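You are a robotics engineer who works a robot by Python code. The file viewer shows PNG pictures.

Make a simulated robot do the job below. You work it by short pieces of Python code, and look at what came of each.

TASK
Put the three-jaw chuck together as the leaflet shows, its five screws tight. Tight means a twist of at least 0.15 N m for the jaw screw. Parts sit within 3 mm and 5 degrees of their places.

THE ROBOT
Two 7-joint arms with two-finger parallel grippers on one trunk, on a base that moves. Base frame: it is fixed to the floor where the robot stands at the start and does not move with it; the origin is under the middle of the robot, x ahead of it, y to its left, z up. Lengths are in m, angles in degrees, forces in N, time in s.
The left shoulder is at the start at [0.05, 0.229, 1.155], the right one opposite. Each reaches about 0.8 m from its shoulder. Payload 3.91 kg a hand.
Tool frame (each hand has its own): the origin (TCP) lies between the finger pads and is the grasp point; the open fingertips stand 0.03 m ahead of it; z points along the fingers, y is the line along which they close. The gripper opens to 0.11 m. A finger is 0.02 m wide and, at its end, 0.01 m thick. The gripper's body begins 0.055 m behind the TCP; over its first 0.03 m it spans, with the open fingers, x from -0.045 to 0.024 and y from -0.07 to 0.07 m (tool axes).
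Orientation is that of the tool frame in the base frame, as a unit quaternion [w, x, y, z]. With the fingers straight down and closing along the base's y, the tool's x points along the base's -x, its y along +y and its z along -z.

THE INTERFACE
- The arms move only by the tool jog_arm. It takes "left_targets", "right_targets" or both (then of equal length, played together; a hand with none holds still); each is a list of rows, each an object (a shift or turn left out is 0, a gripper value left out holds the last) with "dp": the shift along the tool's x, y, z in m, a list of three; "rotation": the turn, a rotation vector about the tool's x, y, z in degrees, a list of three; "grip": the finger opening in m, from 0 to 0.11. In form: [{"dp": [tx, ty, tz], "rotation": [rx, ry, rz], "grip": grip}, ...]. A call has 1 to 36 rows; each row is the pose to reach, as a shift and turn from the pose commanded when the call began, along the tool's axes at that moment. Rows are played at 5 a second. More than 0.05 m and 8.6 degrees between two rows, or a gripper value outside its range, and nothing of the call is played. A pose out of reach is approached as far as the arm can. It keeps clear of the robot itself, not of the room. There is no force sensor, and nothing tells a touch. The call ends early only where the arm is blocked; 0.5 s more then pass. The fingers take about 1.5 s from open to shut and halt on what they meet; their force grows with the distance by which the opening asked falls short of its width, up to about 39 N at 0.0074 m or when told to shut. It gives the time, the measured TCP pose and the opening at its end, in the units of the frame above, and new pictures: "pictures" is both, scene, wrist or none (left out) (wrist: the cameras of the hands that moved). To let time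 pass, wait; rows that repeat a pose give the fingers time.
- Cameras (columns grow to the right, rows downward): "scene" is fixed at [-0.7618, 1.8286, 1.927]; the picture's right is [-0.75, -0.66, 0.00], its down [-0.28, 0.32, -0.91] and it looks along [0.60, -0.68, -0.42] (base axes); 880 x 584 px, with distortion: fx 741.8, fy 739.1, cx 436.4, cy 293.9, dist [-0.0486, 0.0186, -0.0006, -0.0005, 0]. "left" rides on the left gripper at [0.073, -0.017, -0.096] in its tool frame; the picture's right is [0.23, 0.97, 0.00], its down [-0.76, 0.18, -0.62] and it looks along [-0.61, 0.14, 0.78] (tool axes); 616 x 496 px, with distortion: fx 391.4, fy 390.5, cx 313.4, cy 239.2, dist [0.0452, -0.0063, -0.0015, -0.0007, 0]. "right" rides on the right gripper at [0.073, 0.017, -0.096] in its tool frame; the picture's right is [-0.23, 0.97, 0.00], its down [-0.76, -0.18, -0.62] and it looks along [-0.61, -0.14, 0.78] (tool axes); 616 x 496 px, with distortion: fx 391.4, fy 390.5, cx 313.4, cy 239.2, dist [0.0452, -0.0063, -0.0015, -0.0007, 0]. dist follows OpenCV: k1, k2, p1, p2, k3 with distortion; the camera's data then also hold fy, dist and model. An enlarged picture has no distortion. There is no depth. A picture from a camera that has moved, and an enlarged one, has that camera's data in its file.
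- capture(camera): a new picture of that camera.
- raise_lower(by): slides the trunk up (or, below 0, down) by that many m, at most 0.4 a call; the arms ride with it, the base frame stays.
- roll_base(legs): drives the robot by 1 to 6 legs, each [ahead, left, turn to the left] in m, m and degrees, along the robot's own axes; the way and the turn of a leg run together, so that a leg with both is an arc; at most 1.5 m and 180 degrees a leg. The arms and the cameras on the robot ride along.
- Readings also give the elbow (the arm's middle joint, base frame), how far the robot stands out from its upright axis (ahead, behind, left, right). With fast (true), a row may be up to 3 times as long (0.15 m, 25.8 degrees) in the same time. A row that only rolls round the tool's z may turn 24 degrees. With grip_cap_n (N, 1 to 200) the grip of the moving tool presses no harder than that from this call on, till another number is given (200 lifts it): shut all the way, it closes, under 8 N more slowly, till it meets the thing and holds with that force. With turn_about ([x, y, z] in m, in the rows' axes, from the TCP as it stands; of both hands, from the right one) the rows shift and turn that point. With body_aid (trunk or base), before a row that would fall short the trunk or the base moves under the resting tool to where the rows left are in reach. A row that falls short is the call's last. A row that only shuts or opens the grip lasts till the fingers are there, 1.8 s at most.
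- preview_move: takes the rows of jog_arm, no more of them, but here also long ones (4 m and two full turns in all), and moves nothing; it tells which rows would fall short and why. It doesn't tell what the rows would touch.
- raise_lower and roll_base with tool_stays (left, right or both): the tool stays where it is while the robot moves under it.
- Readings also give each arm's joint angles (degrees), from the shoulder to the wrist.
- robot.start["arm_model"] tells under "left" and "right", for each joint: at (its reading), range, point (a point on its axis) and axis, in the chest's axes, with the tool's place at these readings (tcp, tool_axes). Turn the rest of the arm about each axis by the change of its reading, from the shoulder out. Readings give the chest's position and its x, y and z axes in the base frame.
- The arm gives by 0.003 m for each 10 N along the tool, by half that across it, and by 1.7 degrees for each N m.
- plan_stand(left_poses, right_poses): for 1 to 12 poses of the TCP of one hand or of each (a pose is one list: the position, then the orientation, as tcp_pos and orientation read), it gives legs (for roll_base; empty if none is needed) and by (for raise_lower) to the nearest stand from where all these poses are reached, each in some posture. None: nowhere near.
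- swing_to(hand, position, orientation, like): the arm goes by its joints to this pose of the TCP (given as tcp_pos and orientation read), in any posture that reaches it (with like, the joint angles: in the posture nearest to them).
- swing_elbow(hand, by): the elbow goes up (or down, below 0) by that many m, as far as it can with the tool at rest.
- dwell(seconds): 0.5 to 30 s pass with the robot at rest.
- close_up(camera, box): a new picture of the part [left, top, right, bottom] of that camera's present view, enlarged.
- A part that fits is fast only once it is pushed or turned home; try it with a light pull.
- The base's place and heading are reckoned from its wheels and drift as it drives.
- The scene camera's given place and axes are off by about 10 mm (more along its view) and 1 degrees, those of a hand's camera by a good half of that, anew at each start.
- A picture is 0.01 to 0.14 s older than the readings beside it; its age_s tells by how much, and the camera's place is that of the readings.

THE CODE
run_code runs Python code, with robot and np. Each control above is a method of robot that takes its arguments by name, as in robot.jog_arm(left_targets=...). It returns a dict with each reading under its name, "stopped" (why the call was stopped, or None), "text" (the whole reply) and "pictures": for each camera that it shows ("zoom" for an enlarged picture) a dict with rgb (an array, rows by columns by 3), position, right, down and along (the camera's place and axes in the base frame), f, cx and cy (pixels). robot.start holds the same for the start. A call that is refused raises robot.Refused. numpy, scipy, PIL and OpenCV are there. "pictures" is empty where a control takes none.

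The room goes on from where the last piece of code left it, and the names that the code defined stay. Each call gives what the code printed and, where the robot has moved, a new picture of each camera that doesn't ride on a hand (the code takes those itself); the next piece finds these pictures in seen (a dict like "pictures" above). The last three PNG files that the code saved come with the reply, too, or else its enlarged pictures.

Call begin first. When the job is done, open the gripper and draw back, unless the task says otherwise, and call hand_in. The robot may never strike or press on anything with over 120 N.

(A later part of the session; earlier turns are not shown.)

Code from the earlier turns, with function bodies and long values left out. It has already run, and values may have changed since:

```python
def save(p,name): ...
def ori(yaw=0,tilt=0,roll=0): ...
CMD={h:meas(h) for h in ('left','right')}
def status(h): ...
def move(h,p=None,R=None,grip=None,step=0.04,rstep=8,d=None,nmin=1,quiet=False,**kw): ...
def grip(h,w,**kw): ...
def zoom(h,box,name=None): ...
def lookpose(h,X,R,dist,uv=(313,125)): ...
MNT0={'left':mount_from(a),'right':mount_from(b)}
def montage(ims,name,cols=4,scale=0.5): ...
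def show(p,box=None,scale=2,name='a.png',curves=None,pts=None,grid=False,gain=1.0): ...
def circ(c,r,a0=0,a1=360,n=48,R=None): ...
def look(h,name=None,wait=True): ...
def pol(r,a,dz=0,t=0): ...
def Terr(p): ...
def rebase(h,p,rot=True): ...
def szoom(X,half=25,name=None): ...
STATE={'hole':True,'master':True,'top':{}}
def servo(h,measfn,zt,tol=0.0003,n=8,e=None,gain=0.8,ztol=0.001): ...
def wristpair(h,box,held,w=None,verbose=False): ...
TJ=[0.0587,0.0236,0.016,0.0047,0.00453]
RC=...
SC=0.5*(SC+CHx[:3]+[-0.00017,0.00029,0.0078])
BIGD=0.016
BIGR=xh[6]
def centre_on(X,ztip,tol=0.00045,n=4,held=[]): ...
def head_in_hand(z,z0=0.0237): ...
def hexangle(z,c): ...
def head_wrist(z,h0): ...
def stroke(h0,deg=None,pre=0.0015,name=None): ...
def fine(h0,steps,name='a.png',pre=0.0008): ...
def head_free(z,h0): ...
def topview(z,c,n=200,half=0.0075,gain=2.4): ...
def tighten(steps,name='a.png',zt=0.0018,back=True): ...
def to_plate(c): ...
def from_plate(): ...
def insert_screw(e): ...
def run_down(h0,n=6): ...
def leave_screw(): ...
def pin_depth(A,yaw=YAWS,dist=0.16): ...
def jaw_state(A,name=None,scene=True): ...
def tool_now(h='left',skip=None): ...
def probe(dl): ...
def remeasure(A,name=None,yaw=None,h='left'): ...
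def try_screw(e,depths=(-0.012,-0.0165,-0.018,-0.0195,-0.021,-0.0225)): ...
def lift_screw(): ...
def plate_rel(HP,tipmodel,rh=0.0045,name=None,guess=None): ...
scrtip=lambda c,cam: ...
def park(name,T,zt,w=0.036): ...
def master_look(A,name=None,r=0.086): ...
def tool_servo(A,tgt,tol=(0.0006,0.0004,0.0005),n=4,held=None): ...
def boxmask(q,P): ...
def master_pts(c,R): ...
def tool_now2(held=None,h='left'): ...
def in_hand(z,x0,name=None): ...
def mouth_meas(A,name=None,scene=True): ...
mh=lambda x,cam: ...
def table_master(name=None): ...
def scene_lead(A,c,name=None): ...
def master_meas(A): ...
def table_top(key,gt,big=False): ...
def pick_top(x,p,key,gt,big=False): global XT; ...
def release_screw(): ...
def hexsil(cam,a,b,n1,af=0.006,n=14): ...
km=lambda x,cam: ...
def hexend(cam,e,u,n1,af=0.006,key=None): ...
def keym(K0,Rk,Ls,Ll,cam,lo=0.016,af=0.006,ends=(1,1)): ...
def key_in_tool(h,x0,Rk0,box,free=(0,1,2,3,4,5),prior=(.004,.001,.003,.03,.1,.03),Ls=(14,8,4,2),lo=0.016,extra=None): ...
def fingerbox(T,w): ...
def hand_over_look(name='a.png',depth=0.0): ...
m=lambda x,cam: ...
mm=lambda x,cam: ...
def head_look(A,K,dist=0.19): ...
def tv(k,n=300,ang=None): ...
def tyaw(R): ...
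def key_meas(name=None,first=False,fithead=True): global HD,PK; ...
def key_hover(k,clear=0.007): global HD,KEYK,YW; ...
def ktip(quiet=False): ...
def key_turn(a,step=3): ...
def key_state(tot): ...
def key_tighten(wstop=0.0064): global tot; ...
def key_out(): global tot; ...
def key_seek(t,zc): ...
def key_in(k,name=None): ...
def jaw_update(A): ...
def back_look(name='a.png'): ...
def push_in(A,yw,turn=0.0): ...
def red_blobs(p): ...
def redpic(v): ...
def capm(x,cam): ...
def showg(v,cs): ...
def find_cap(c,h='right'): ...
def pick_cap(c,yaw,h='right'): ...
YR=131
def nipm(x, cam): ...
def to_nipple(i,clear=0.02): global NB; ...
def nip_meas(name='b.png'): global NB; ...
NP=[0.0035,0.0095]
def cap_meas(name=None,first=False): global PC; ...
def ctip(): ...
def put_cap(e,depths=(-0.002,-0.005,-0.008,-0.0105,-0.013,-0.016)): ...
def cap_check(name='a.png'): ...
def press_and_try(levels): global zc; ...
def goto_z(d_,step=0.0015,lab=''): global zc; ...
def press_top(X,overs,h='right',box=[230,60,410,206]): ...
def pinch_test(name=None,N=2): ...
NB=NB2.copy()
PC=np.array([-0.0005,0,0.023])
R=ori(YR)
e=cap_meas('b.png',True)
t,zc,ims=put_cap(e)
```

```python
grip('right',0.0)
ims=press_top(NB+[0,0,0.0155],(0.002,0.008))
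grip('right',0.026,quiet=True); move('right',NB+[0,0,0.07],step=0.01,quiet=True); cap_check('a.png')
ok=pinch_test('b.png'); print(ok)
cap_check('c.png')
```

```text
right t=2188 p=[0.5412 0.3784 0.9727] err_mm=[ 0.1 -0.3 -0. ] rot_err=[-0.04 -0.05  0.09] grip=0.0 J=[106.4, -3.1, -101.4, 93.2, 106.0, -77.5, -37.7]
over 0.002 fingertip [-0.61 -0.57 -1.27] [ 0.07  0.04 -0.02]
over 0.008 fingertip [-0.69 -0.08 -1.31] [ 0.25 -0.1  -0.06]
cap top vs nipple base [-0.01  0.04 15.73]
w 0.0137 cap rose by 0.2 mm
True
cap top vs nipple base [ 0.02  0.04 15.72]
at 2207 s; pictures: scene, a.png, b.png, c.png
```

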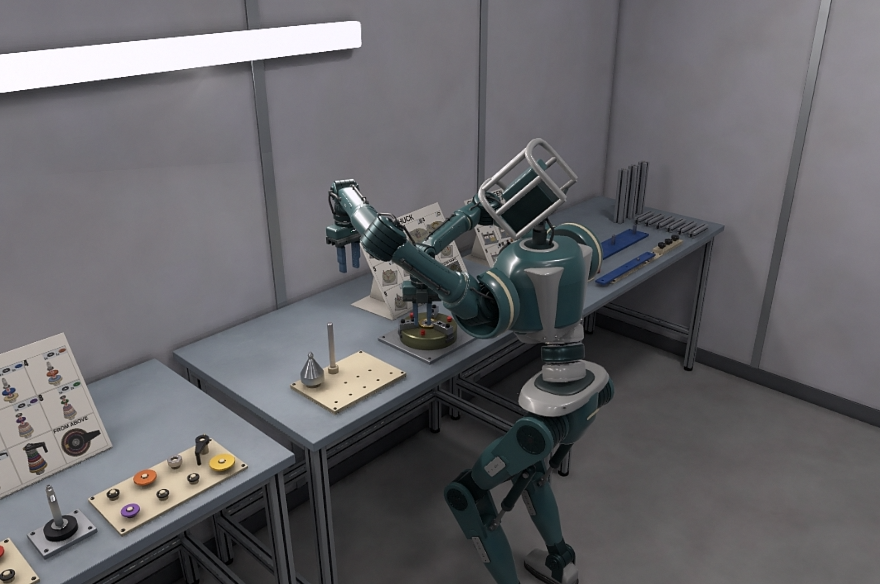

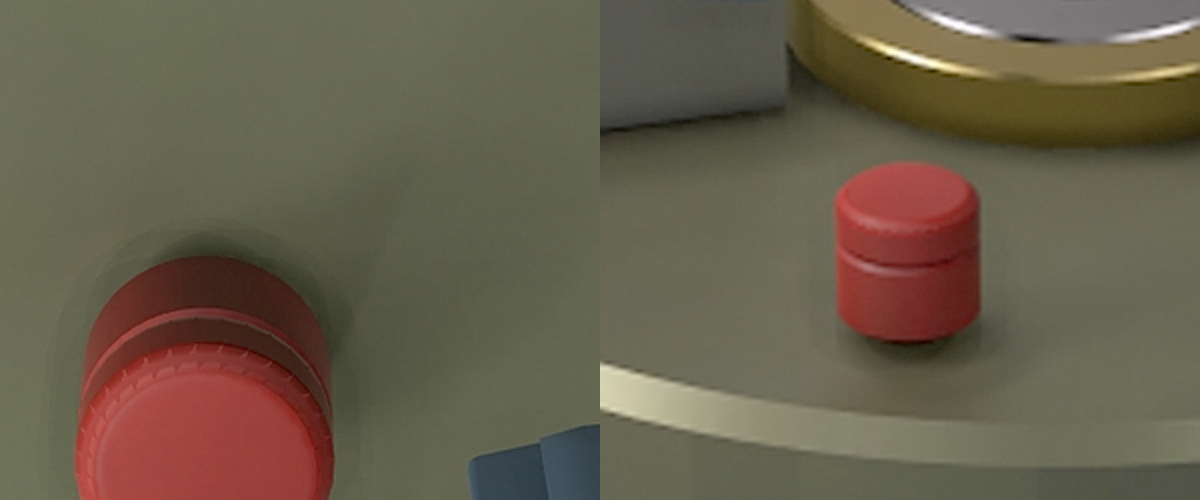

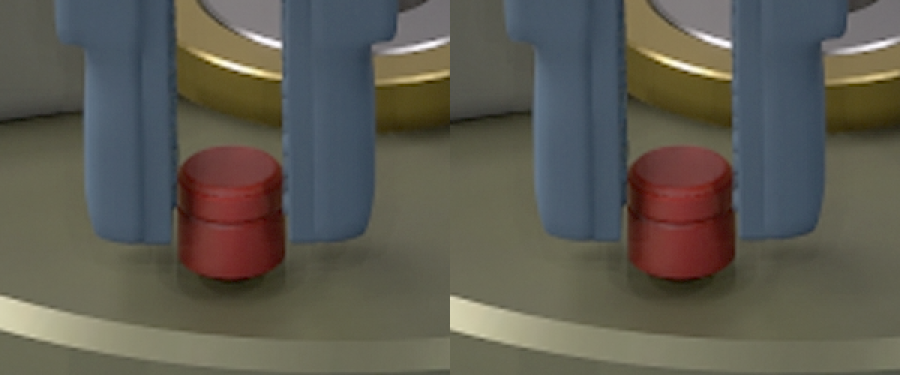

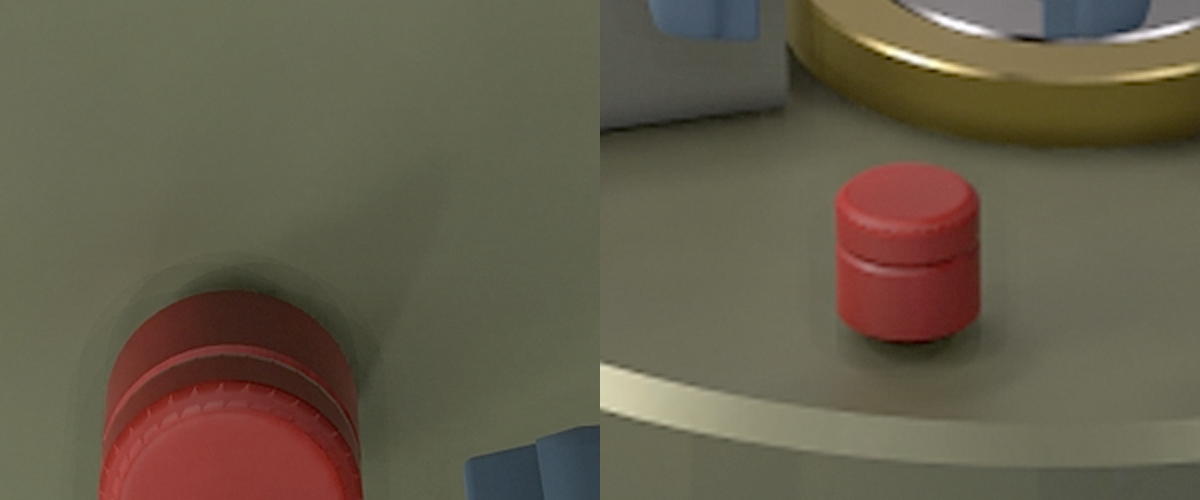

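```python
p0=CMD['right'][0]
move('right',[p0[0],p0[1],1.02],quiet=True)
move('right',[0.56,0.20,1.06],ori(90),quiet=True)
# candidates for looking at the leaflet
for yaw,tilt in ((0,0),(0,20),(0,-20),(180,0),(160,0)):
    R=ori(yaw,tilt); t,Rc=MNT0['right']; print(yaw,tilt,'view dir',np.round(R@Rc[:,2],2),'fingers',np.round(R[:,2],2))
print(status('right'))
s=szoom([0.79,0.09,0.98],70,'a.png')
```

```text
0 0 view dir [ 0.61 -0.14 -0.78] fingers [ 0.  0. -1.]
0 20 view dir [ 0.84 -0.14 -0.53] fingers [ 0.34  0.   -0.94]
0 -20 view dir [ 0.3  -0.14 -0.94] fingers [-0.34  0.   -0.94]
180 0 view dir [-0.61  0.14 -0.78] fingers [ 0.  0. -1.]
160 0 view dir [-0.52  0.34 -0.78] fingers [ 0.  0. -1.]
right t=2210 p=[0.5605 0.1979 1.0613] err_mm=[ 0.5 -2.1  1.3] rot_err=[0.16 0.16 0.16] grip=0.0255 J=[119.4, 30.4, -101.4, 112.8, 115.1, -84.2, -11.3]
at 2209 s; pictures: scene, a.png
```

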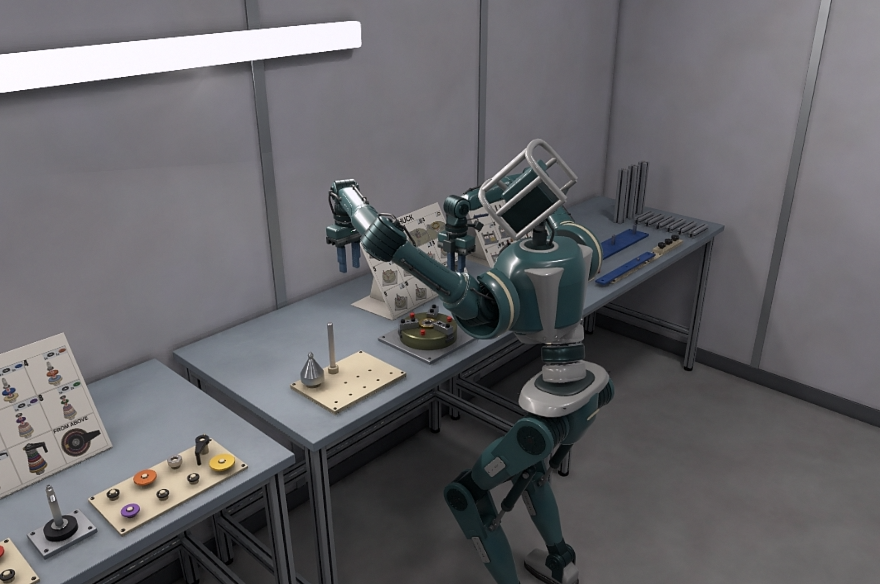

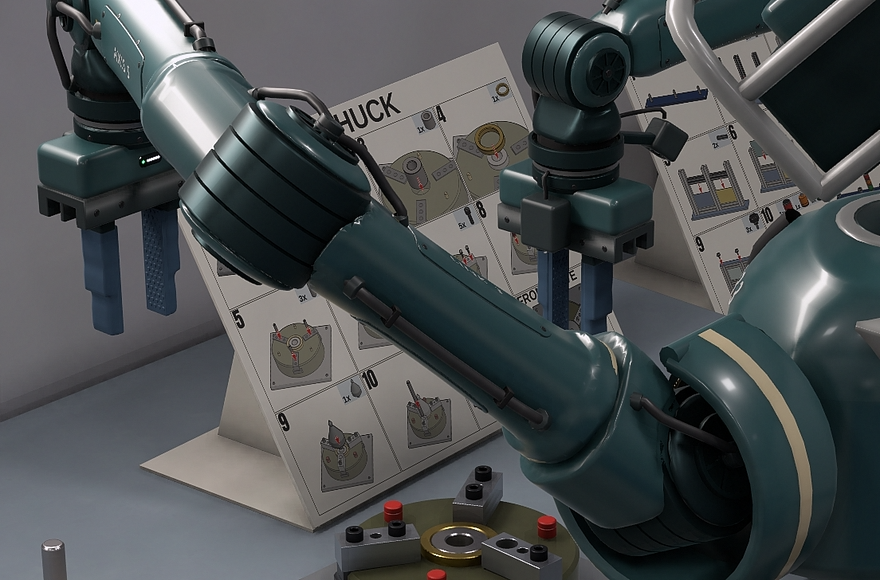

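```python
move('right',[0.58,0.13,1.04],ori(10,15),quiet=True); print(status('right'))
p=look('right'); save(p['rgb'],'a.png')
```

```text
right t=2212 p=[0.582  0.13   1.0397] err_mm=[ 2.   0.  -0.3] rot_err=[0.26 0.37 0.11] grip=0.0255 J=[128.2, 44.5, -114.4, 125.7, 100.4, -71.8, 66.7]
at 2213 s; pictures: scene, a.png
```

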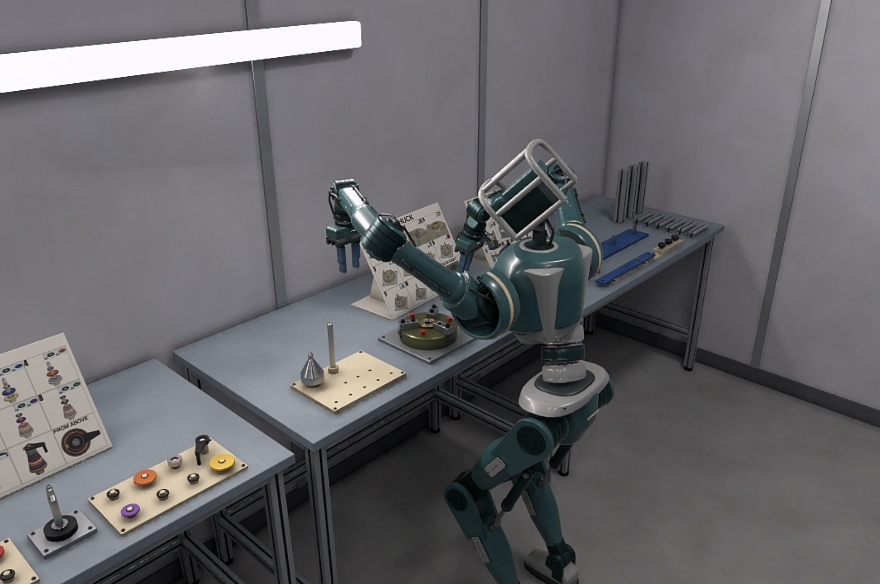

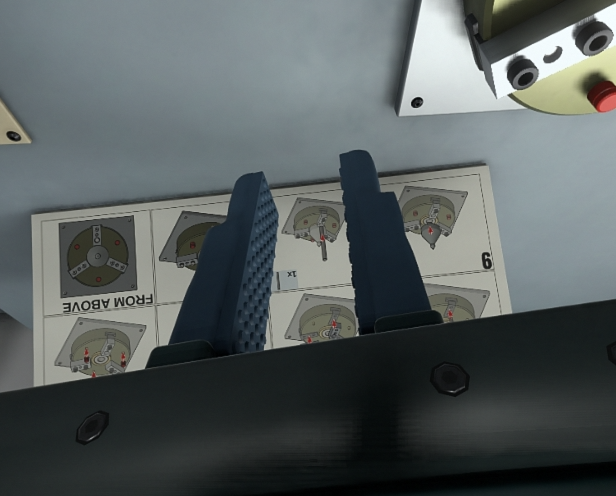

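```python
move('right',[0.60,0.12,1.04],ori(10,38),grip=0.10,quiet=True); print(status('right'))
p=look('right'); save(p['rgb'][::-1,::-1].copy(),'a.png')
LP=p
```

```text
right t=2214 p=[0.6017 0.1196 1.0404] err_mm=[ 1.7 -0.4  0.4] rot_err=[0.21 0.17 0.27] grip=0.0953 J=[128.7, 51.2, -119.1, 138.1, 68.8, -64.7, 82.6]
at 2214 s; pictures: scene, a.png
```

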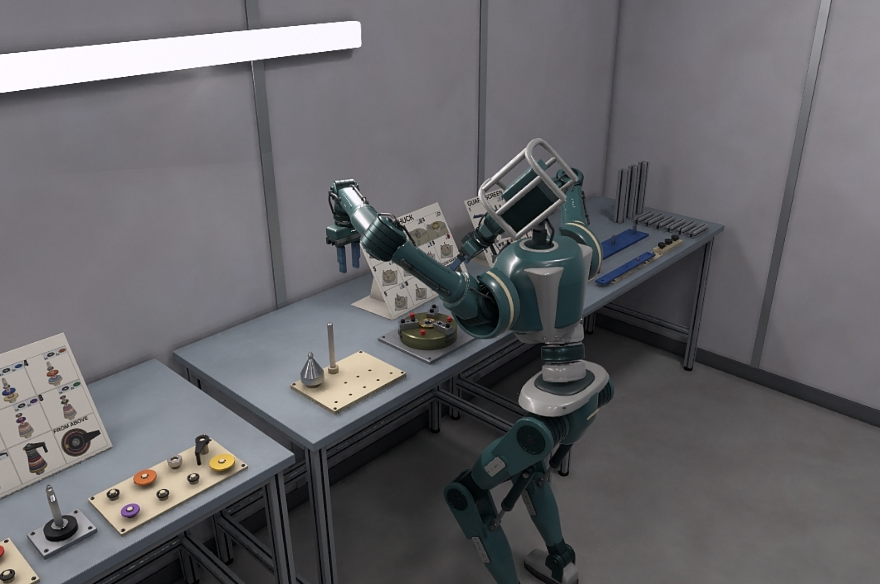

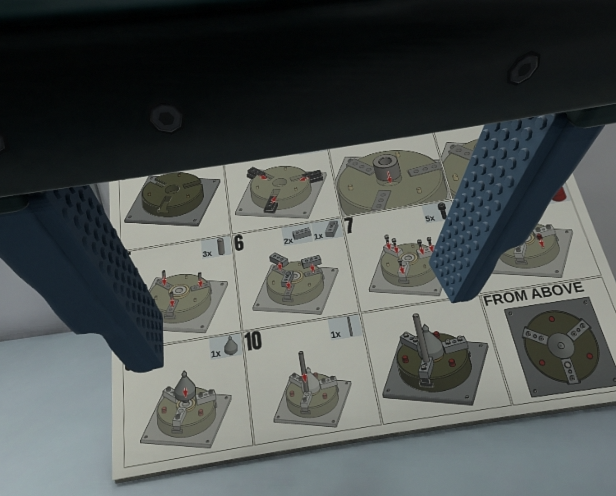

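```python
def fz(cx,cy,h=55):
    u,v=616-cx,496-cy; hw=h*616/496
    z=zoom('right',[max(0,u-hw),v-h,max(0,u-hw)+2*hw,v+h]); im=z['rgb'][::-1,::-1].copy()
    return (255*(im/255.)**(1/1.4)).astype(np.uint8)
montage([fz(186,405),fz(312,385)],'a.png',2,1.3)
montage([fz(435,358),fz(552,345)],'b.png',2,1.3)
```

```text
at 2214 s; pictures: a.png, b.png
```

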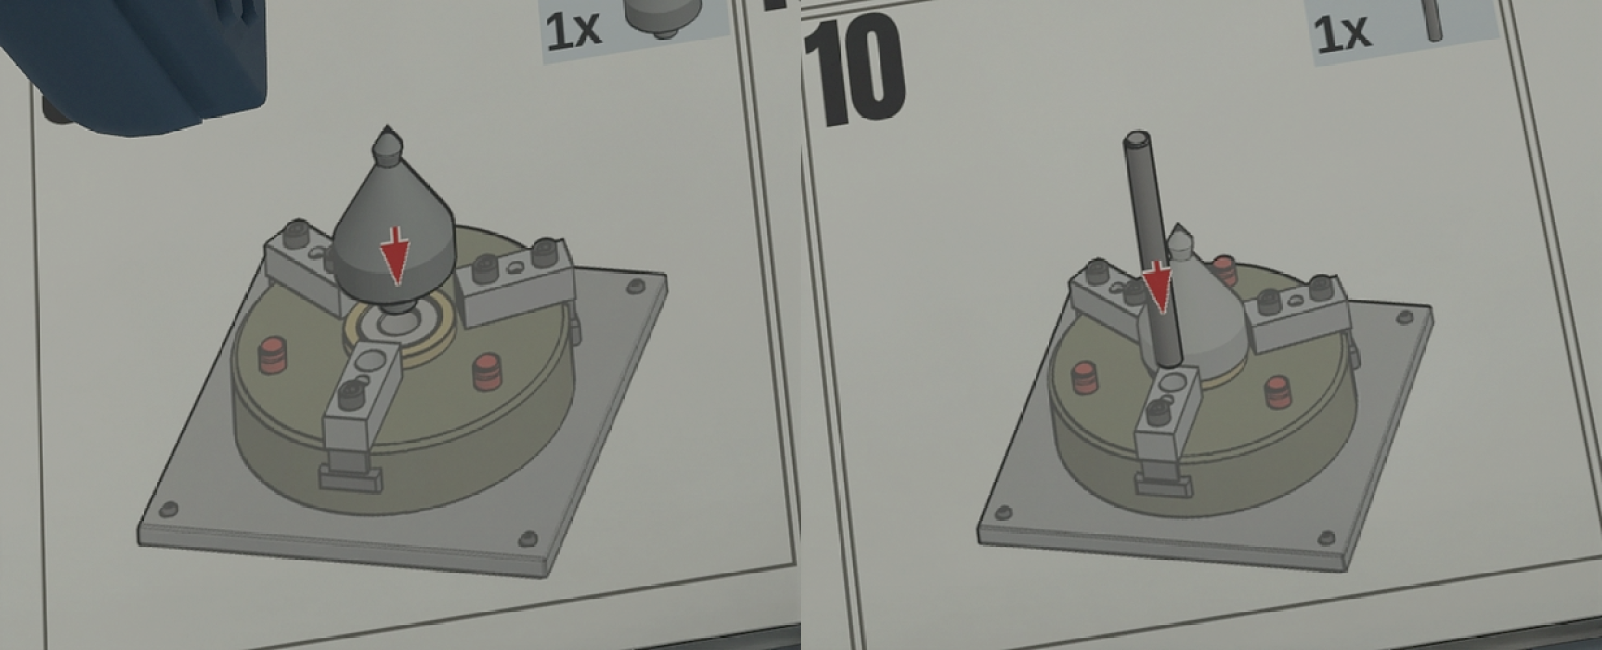

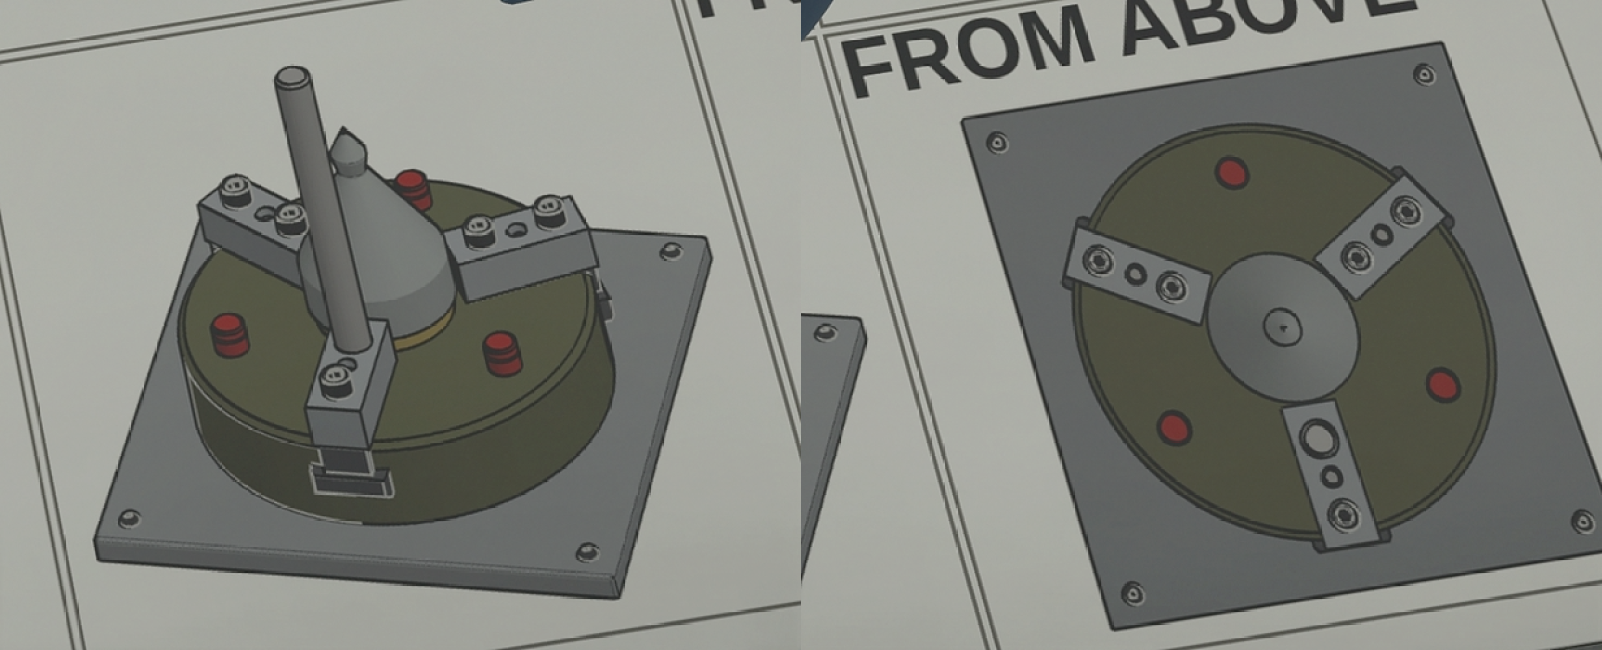

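```python
print(SC,RC,TJ,BIGR,BIGD); print(STATE)
move('right',[0.57,0.14,1.04],ori(40,0),grip=0.0,quiet=True)
move('right',[0.56,0.22,1.03],ori(100,0),quiet=True)
R=ori(YR); c=pol(0,0,0.008)
move('right',lookpose('right',c,R,0.19,(313,100)),R,quiet=True); print(status('right'))
p,z=wristpair('right',[200,10,426,192],[],verbose=True)
s=szoom(c,14)
montage([show(z,None,1,None,[circ(c,r) for r in (0.0102,0.02,0.027,0.033)],gain=1.4),show(s,(130,40,746,536),1,None,gain=1.5)],'a.png',2,1)
```

```text
[0.5715 0.3175 0.9093] [0.5714 0.3171 0.9094] [0.0587, 0.0236, 0.016, 0.0047, 0.00453] 0.008358921206889232 0.016
{'hole': False, 'master': True, 'top': {60: array([ 0.6064,  0.371 ,  0.922 , 55.6644]), -60: array([  0.6021,   0.2608,   0.9224, -63.7305]), 180: array([  0.5081,   0.3194,   0.9225, 176.4782])}, 'pins': {60: 1, -60: 1, 180: 1}, 'ring': True, 'screws': [(60, -1), (60, 1), (-60, -1), (-60, 1), (180, 1)]}
right t=2219 p=[0.565  0.3277 0.9948] err_mm=[-1.1 -1.   2. ] rot_err=[0.04 0.36 0.43] grip=0.0 J=[108.6, 6.4, -101.1, 97.6, 107.8, -79.1, -43.3]
refine [ 0.22 -0.19 -0.74 -0.35  2.48 -1.1 ] n [226, 151] med 0.2
at 2220 s; pictures: scene, a.png
```

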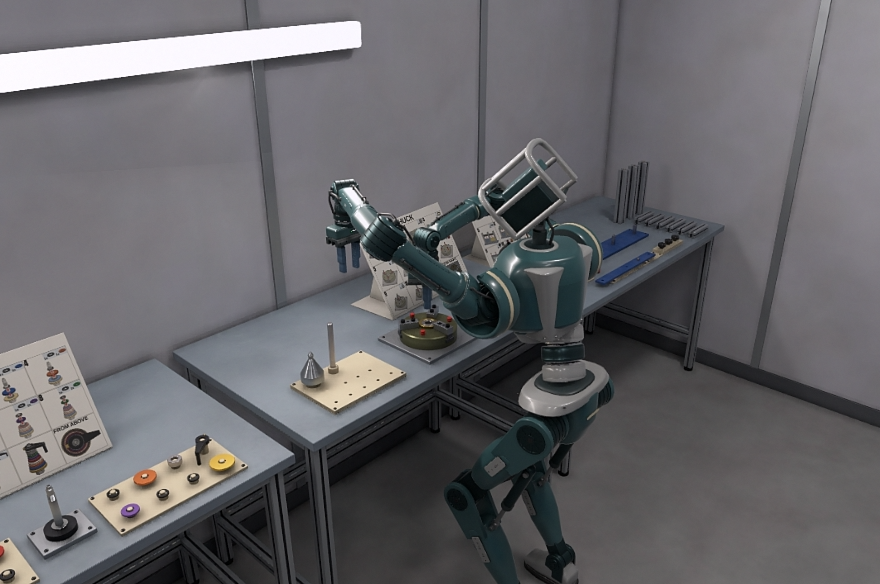

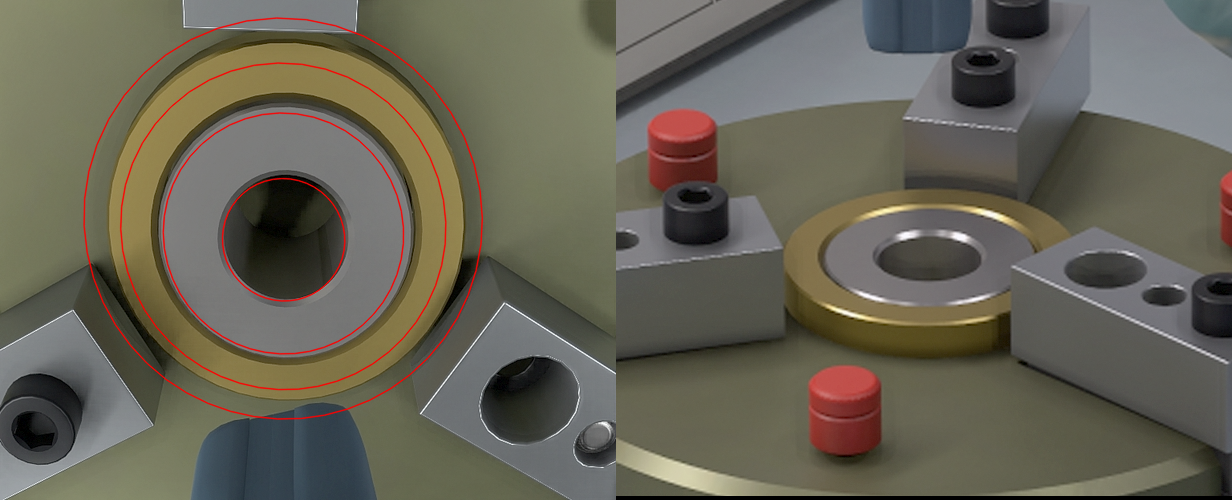

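```python
rebase('right',p)
R=ori(117.75); c=np.array([SC[0],SC[1],0.9093])
move('right',c+[0,0,0.0305+0.022],R,grip=0.021,quiet=True)
p,z=wristpair('right',[230,30,410,176],[]); tip=p['T'][0]+p['T'][1]@[0,0,0.0305]; print(np.round((tip-c)*1000,2),Terr(p))
ims=press_top(c,(0.002,0.009),box=[230,30,410,176])
grip('right',0.044,quiet=True)
p,z=wristpair('right',[200,10,426,192],[]); tip=p['T'][0]+p['T'][1]@[0,0,0.0305]; print(np.round((tip-c)*1000,2),Terr(p))
s=szoom(c+[0,0,0.01],14)
montage([show(z,None,1,None,gain=1.4),show(s,(130,40,746,536),1,None,gain=1.5)],'a.png',2,1); montage(ims,'b.png',2,1.5)
```

```text
[-0.76 -0.18 20.46] (array([-0.76, -0.07, -1.54]), array([-0.22,  0.  ,  0.18]))
over 0.002 fingertip [ 2.56  0.81 -0.73] [-0.15  0.07  0.18]
over 0.009 fingertip [ 2.57  0.78 -0.72] [-0.02  0.14  0.19]
[ 2.31  0.64 17.37] (array([2.33, 0.64, 0.37]), array([-0.01,  0.05,  0.2 ]))
at 2230 s; pictures: scene, a.png, b.png
```

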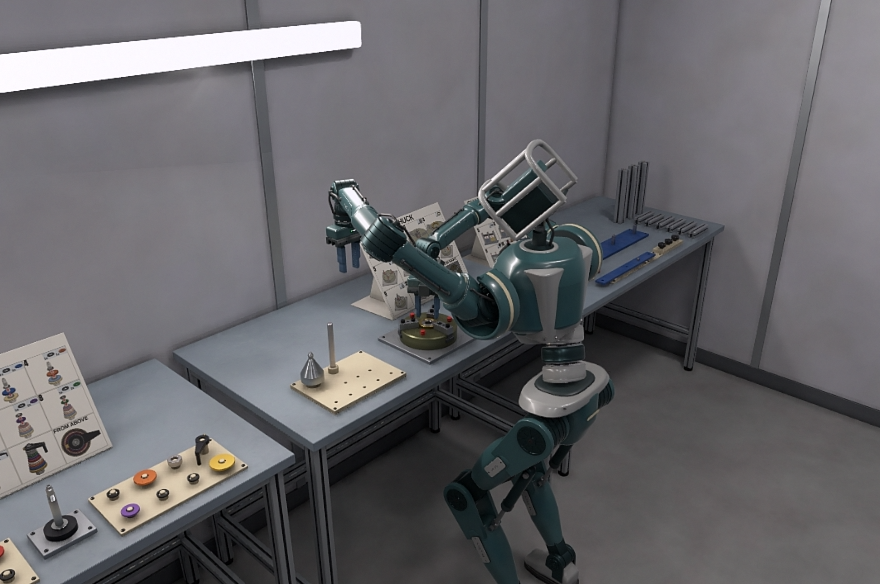

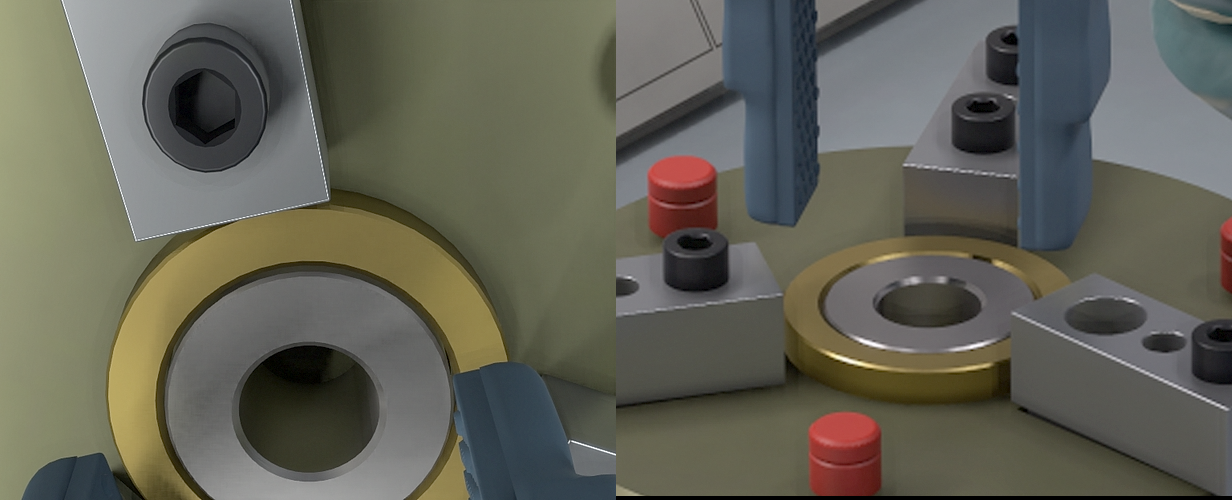

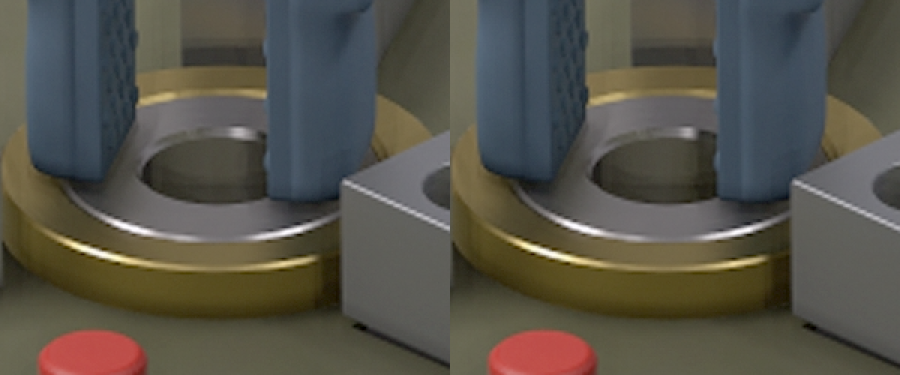

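```python
def tipe(c,h='right',box=[200,10,426,192]):
    p,z=wristpair(h,box,[]); e=p['T'][0]+p['T'][1]@[0,0,0.0305]-c; print('tip',np.round(e*1000,2),Terr(p)[1]); return e
e=servo('right',lambda:tipe(c),0.016,tol=0.0009,n=4,gain=0.6)
move('right',d=[0,0,0.004-e[2]],step=0.004,quiet=True); e=tipe(c)
ims=[show(szoom(c,14),(130,40,746,536),1,None,gain=1.5)]
if np.hypot(*e[:2])<0.002:
    move('right',d=[0,0,-0.009-e[2]],step=0.002,quiet=True,tol=0.025); robot.dwell(seconds=0.5); e2=tipe(c)
    ims.append(show(szoom(c,14),(130,40,746,536),1,None,gain=1.5))
    move('right',d=[0,0,0.011],step=0.004,quiet=True,tol=0.025)
move('right',d=[0,0,0.04],step=0.01)
montage(ims,'a.png',2,1)
```

```text
tip [ 2.27  0.66 17.32] [-0.01  0.05  0.21]
tip [ 0.07 -0.02 16.52] [-0.06 -0.03  0.2 ]
!! None | 
right t=2232 p=[0.5729 0.3166 0.9516] err_mm=[ 3.7 -0.3  8.6] rot_err=[ 0.45 -0.81  0.24] grip=0.0431 J=[106.9, 7.0, -106.8, 99.3, 104.0, -72.9, -29.7]
time: 2232.2
left_tcp_pos: [0.6291, 0.5694, 1.1822]
left_orientation: [-0.001, 0.016, 1.0, 0.002]
left_grip_width: 0.0355
left_joint angles: [152.0, 42.1, -137.8, 89.6, 130.9, -93.4, 27.4]
left_elbow: [0.3639, 0.7046, 1.3435]
right_tcp_pos: [0.5729, 0.3166, 0.9516]
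right_orientation: [-0.007, 0.857, -0.515, 0.004]
right_grip_width: 0.0431
right_joint angles: [106.9, 7.0, -106.8, 99.3, 104.0, -72.9, -29.7]
right_elbow: [0.5405, 0.0278, 1.2208]
right joints allow a turn about the tool's z of: [230.0, -140.0]
trunk travel left (down, up): [-0.359, 0.144]
robot x, y, heading: [0.1909, 0.2723, 0.4]
stands out: [0.488, 0.295, 0.501, 0.304]
chest position: [0.1895, 0.274, 1.1366]
chest axes: [[1.0, 0.006, 0.0015], [-0.006, 1.0, 0.0006], [-0.0015, -0.0006, 1.0]]
Traceback (most recent call last):
  File "code274", line 4, in <module>
    move('right',d=[0,0,0.004-e[2]],step=0.004,quiet=True); e=tipe(c)
    ~~~~^^^^^^^^^^^^^^^^^^^^^^^^^^^^^^^^^^^^^^^^^^^^^^^^^^
  File "code6", line 49, in move
    return play(h,poses,quiet=quiet,**kw)
  File "code17", line 13, in play
    print(r['text']); sync(h); raise RuntimeError('stopped/short')
                               ^^^^^^^^^^^^^^^^^^^^^^^^^^^^^^^^^^^
RuntimeError: stopped/short
at 2232 s; pictures: scene, 5302_zoom.png, 5306_zoom.png
```

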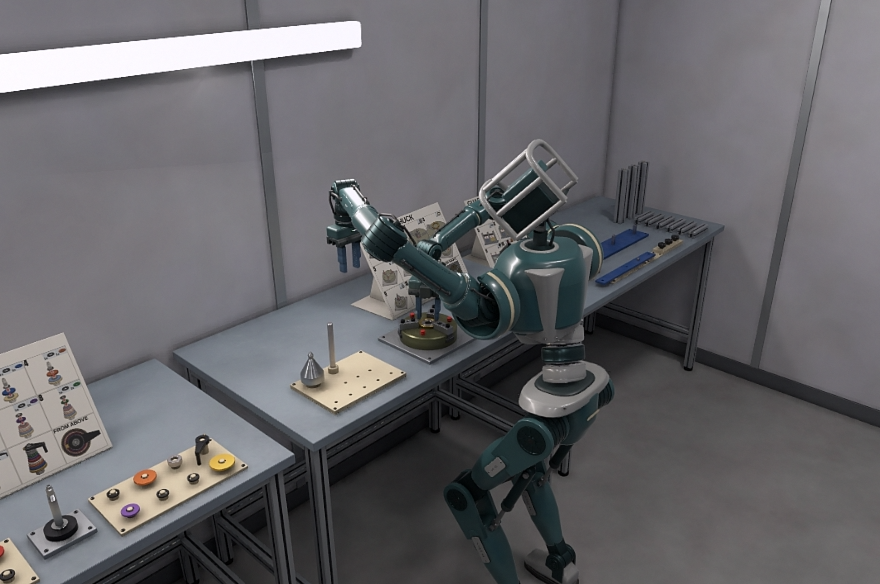

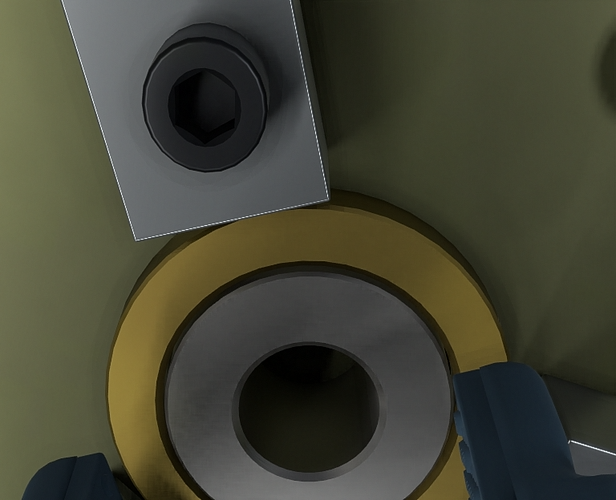

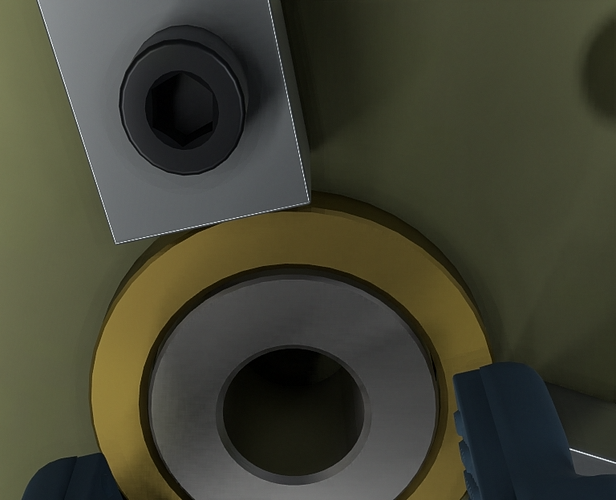

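```python
s=szoom(c+[0,0,0.005],14)
move('right',d=[0,0,0.03],step=0.008,tol=0.012)
move('right',[0.565,0.32,1.0],ori(YR),quiet=True)
ims=[]
for A in (60,180,-60):
    ims+=remeasure(A,yaw=YR,h='right')[:1]
montage(ims+[show(s,(130,40,746,536),1,None,gain=1.5)],'a.png',2,1)
```

```text
right t=2233 p=[0.5729 0.3179 0.9745] err_mm=[ 0.   1.3 -7.1] rot_err=[-0.51  0.71 -0.  ] grip=0.0438 J=[108.5, 7.3, -104.4, 98.5, 106.8, -76.2, -30.9]
!! None | 
right t=2234 p=[0.5654 0.3218 0.9918] err_mm=[ 0.4  1.8 -8.2] rot_err=[-0.64  0.8  -0.39] grip=0.0438 J=[108.9, 6.9, -101.8, 98.0, 108.4, -79.2, -43.1]
time: 2234.3
left_tcp_pos: [0.6307, 0.5701, 1.1813]
left_orientation: [-0.002, 0.016, 1.0, 0.002]
left_grip_width: 0.0355
left_joint angles: [151.9, 42.2, -137.9, 89.7, 130.8, -93.2, 27.4]
left_elbow: [0.3647, 0.7026, 1.3428]
right_tcp_pos: [0.5654, 0.3218, 0.9918]
right_orientation: [0.008, 0.909, -0.418, -0.004]
right_grip_width: 0.0438
right_joint angles: [108.9, 6.9, -101.8, 98.0, 108.4, -79.2, -43.1]
right_elbow: [0.5349, 0.0317, 1.234]
right joints allow a turn about the tool's z of: [250.0, -130.0]
trunk travel left (down, up): [-0.359, 0.144]
robot x, y, heading: [0.191, 0.2724, 0.4]
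stands out: [0.489, 0.295, 0.502, 0.299]
chest position: [0.1911, 0.2752, 1.1392]
chest axes: [[1.0, 0.0061, 0.0001], [-0.0061, 1.0, -0.0002], [-0.0001, 0.0002, 1.0]]
Traceback (most recent call last):
  File "code275", line 3, in <module>
    move('right',[0.565,0.32,1.0],ori(YR),quiet=True)
    ~~~~^^^^^^^^^^^^^^^^^^^^^^^^^^^^^^^^^^^^^^^^^^^^^
  File "code6", line 49, in move
    return play(h,poses,quiet=quiet,**kw)
  File "code17", line 13, in play
    print(r['text']); sync(h); raise RuntimeError('stopped/short')
                               ^^^^^^^^^^^^^^^^^^^^^^^^^^^^^^^^^^^
RuntimeError: stopped/short
at 2234 s; pictures: scene, 5309_zoom.png
```

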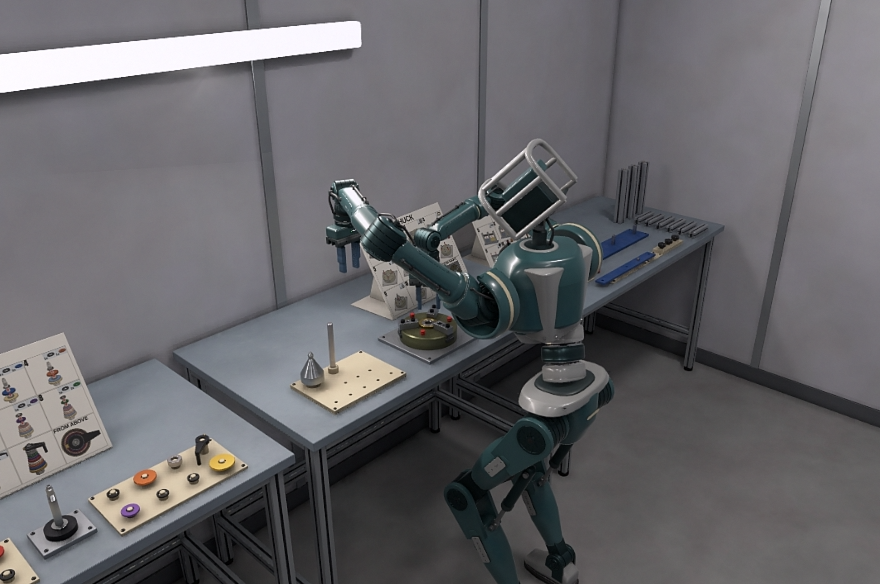

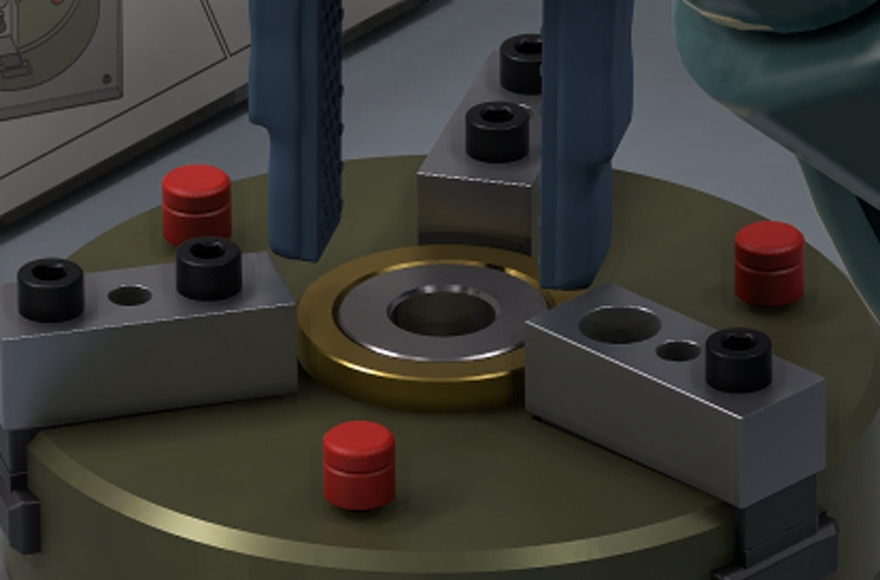

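```python
p,z=wristpair('right',[200,10,426,192],[]); rebase('right',p)
move('right',[0.565,0.32,1.0],ori(YR),grip=0.036)
ims=[]
for A in (60,180,-60):
    ims+=remeasure(A,yaw=YR,h='right')[:1]
montage(ims,'a.png',3,0.8)
```

```text
right t=2236 p=[0.5662 0.3191 1.0007] err_mm=[ 1.2 -0.9  0.7] rot_err=[-0.    0.    0.07] grip=0.0362 J=[109.6, 7.8, -101.0, 98.9, 108.3, -79.3, -43.3]
jaw 60 r,t,z [64.11 -0.64 20.92] yaw vs slot -1.83 shift [0.47 0.19 0.45]
jaw 180 r,t,z [63.77  0.64 21.03] yaw vs slot -1.46 shift [ 0.12 -0.07  0.05]
jaw -60 r,t,z [64.04  0.38 21.07] yaw vs slot -1.46 shift [-0.37 -0.02  0.14]
at 2240 s; pictures: scene, a.png
```

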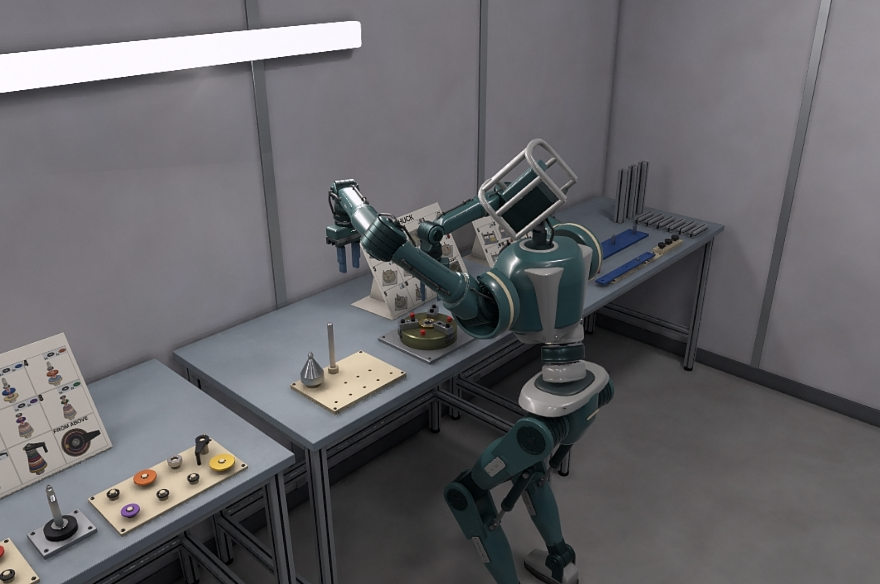

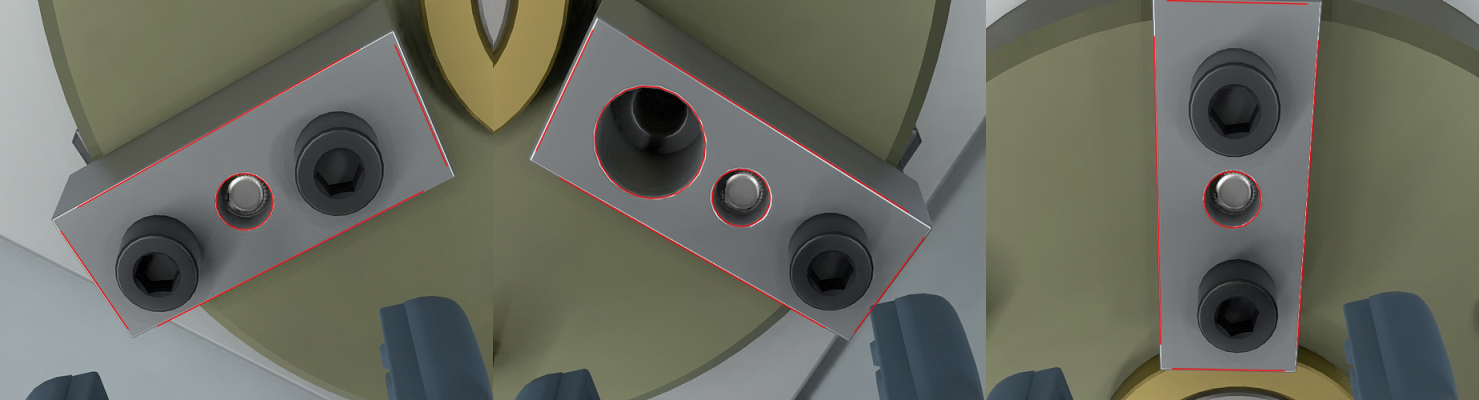

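```python
c=pol(0.031,120,0.0079)
move('right',c+[0,0,0.07],ori(117.75),grip=0.0,quiet=True)
move('right',c+[0,0,0.0305+0.024],quiet=True,step=0.01)
e=tipe(c)
move('right',d=[-e[0],-e[1],0.004-e[2]],step=0.005,quiet=True); e=tipe(c)
ims=[show(szoom(c,14),(130,40,746,536),1,None,gain=1.5)]
move('right',d=[0,0,-0.008-e[2]],step=0.002,quiet=True,tol=0.025); robot.dwell(seconds=0.5); e2=tipe(c)
ims.append(show(szoom(c,14),(130,40,746,536),1,None,gain=1.5))
move('right',d=[0,0,0.011],step=0.004,quiet=True,tol=0.025)
move('right',d=[0,0,0.06],step=0.012)
ims.append(show(szoom(c,14),(130,40,746,536),1,None,gain=1.5))
montage(ims,'a.png',3,0.8)
```

```text
tip [-0.67 -0.44 22.85] [-0.27  0.05 -0.24]
tip [0.64 0.3  4.16] [-0.3   0.05 -0.28]
tip [-0.03  1.04 -0.6 ] [-0.34 -0.04 -0.28]
right t=2249 p=[0.5574 0.3451 1.0054] err_mm=[-0.5 -0.4  1.5] rot_err=[-0.16 -0.04 -0.27] grip=0.0001 J=[111.6, 3.0, -101.5, 95.7, 110.8, -78.5, -28.7]
at 2249 s; pictures: scene, a.png
```

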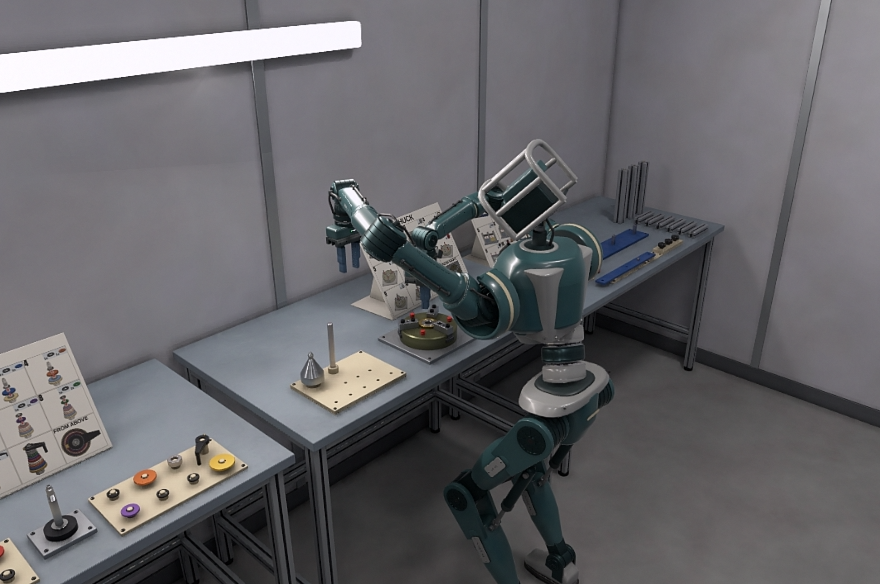

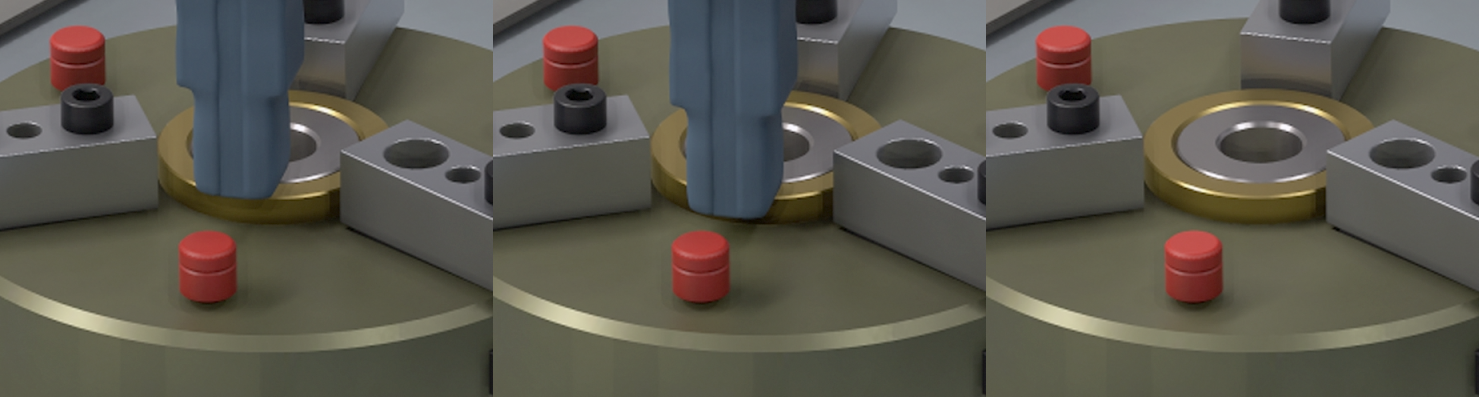

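```python
move('right',[0.56,0.30,1.04],ori(110),grip=0.04,quiet=True)
move('right',[0.56,0.08,1.06],ori(90),quiet=True); print(status('right'))
s=szoom([0.627,0.731,0.915],26,'a.png'); s2=szoom([0.634,0.65,0.935],36,'b.png')
```

```text
right t=2252 p=[0.5598 0.0803 1.0577] err_mm=[-0.2  0.3 -2.3] rot_err=[ 0. -0.  0.] grip=0.0399 J=[123.2, 51.9, -106.4, 120.5, 112.3, -88.8, -24.0]
at 2251 s; pictures: scene, a.png, b.png
```

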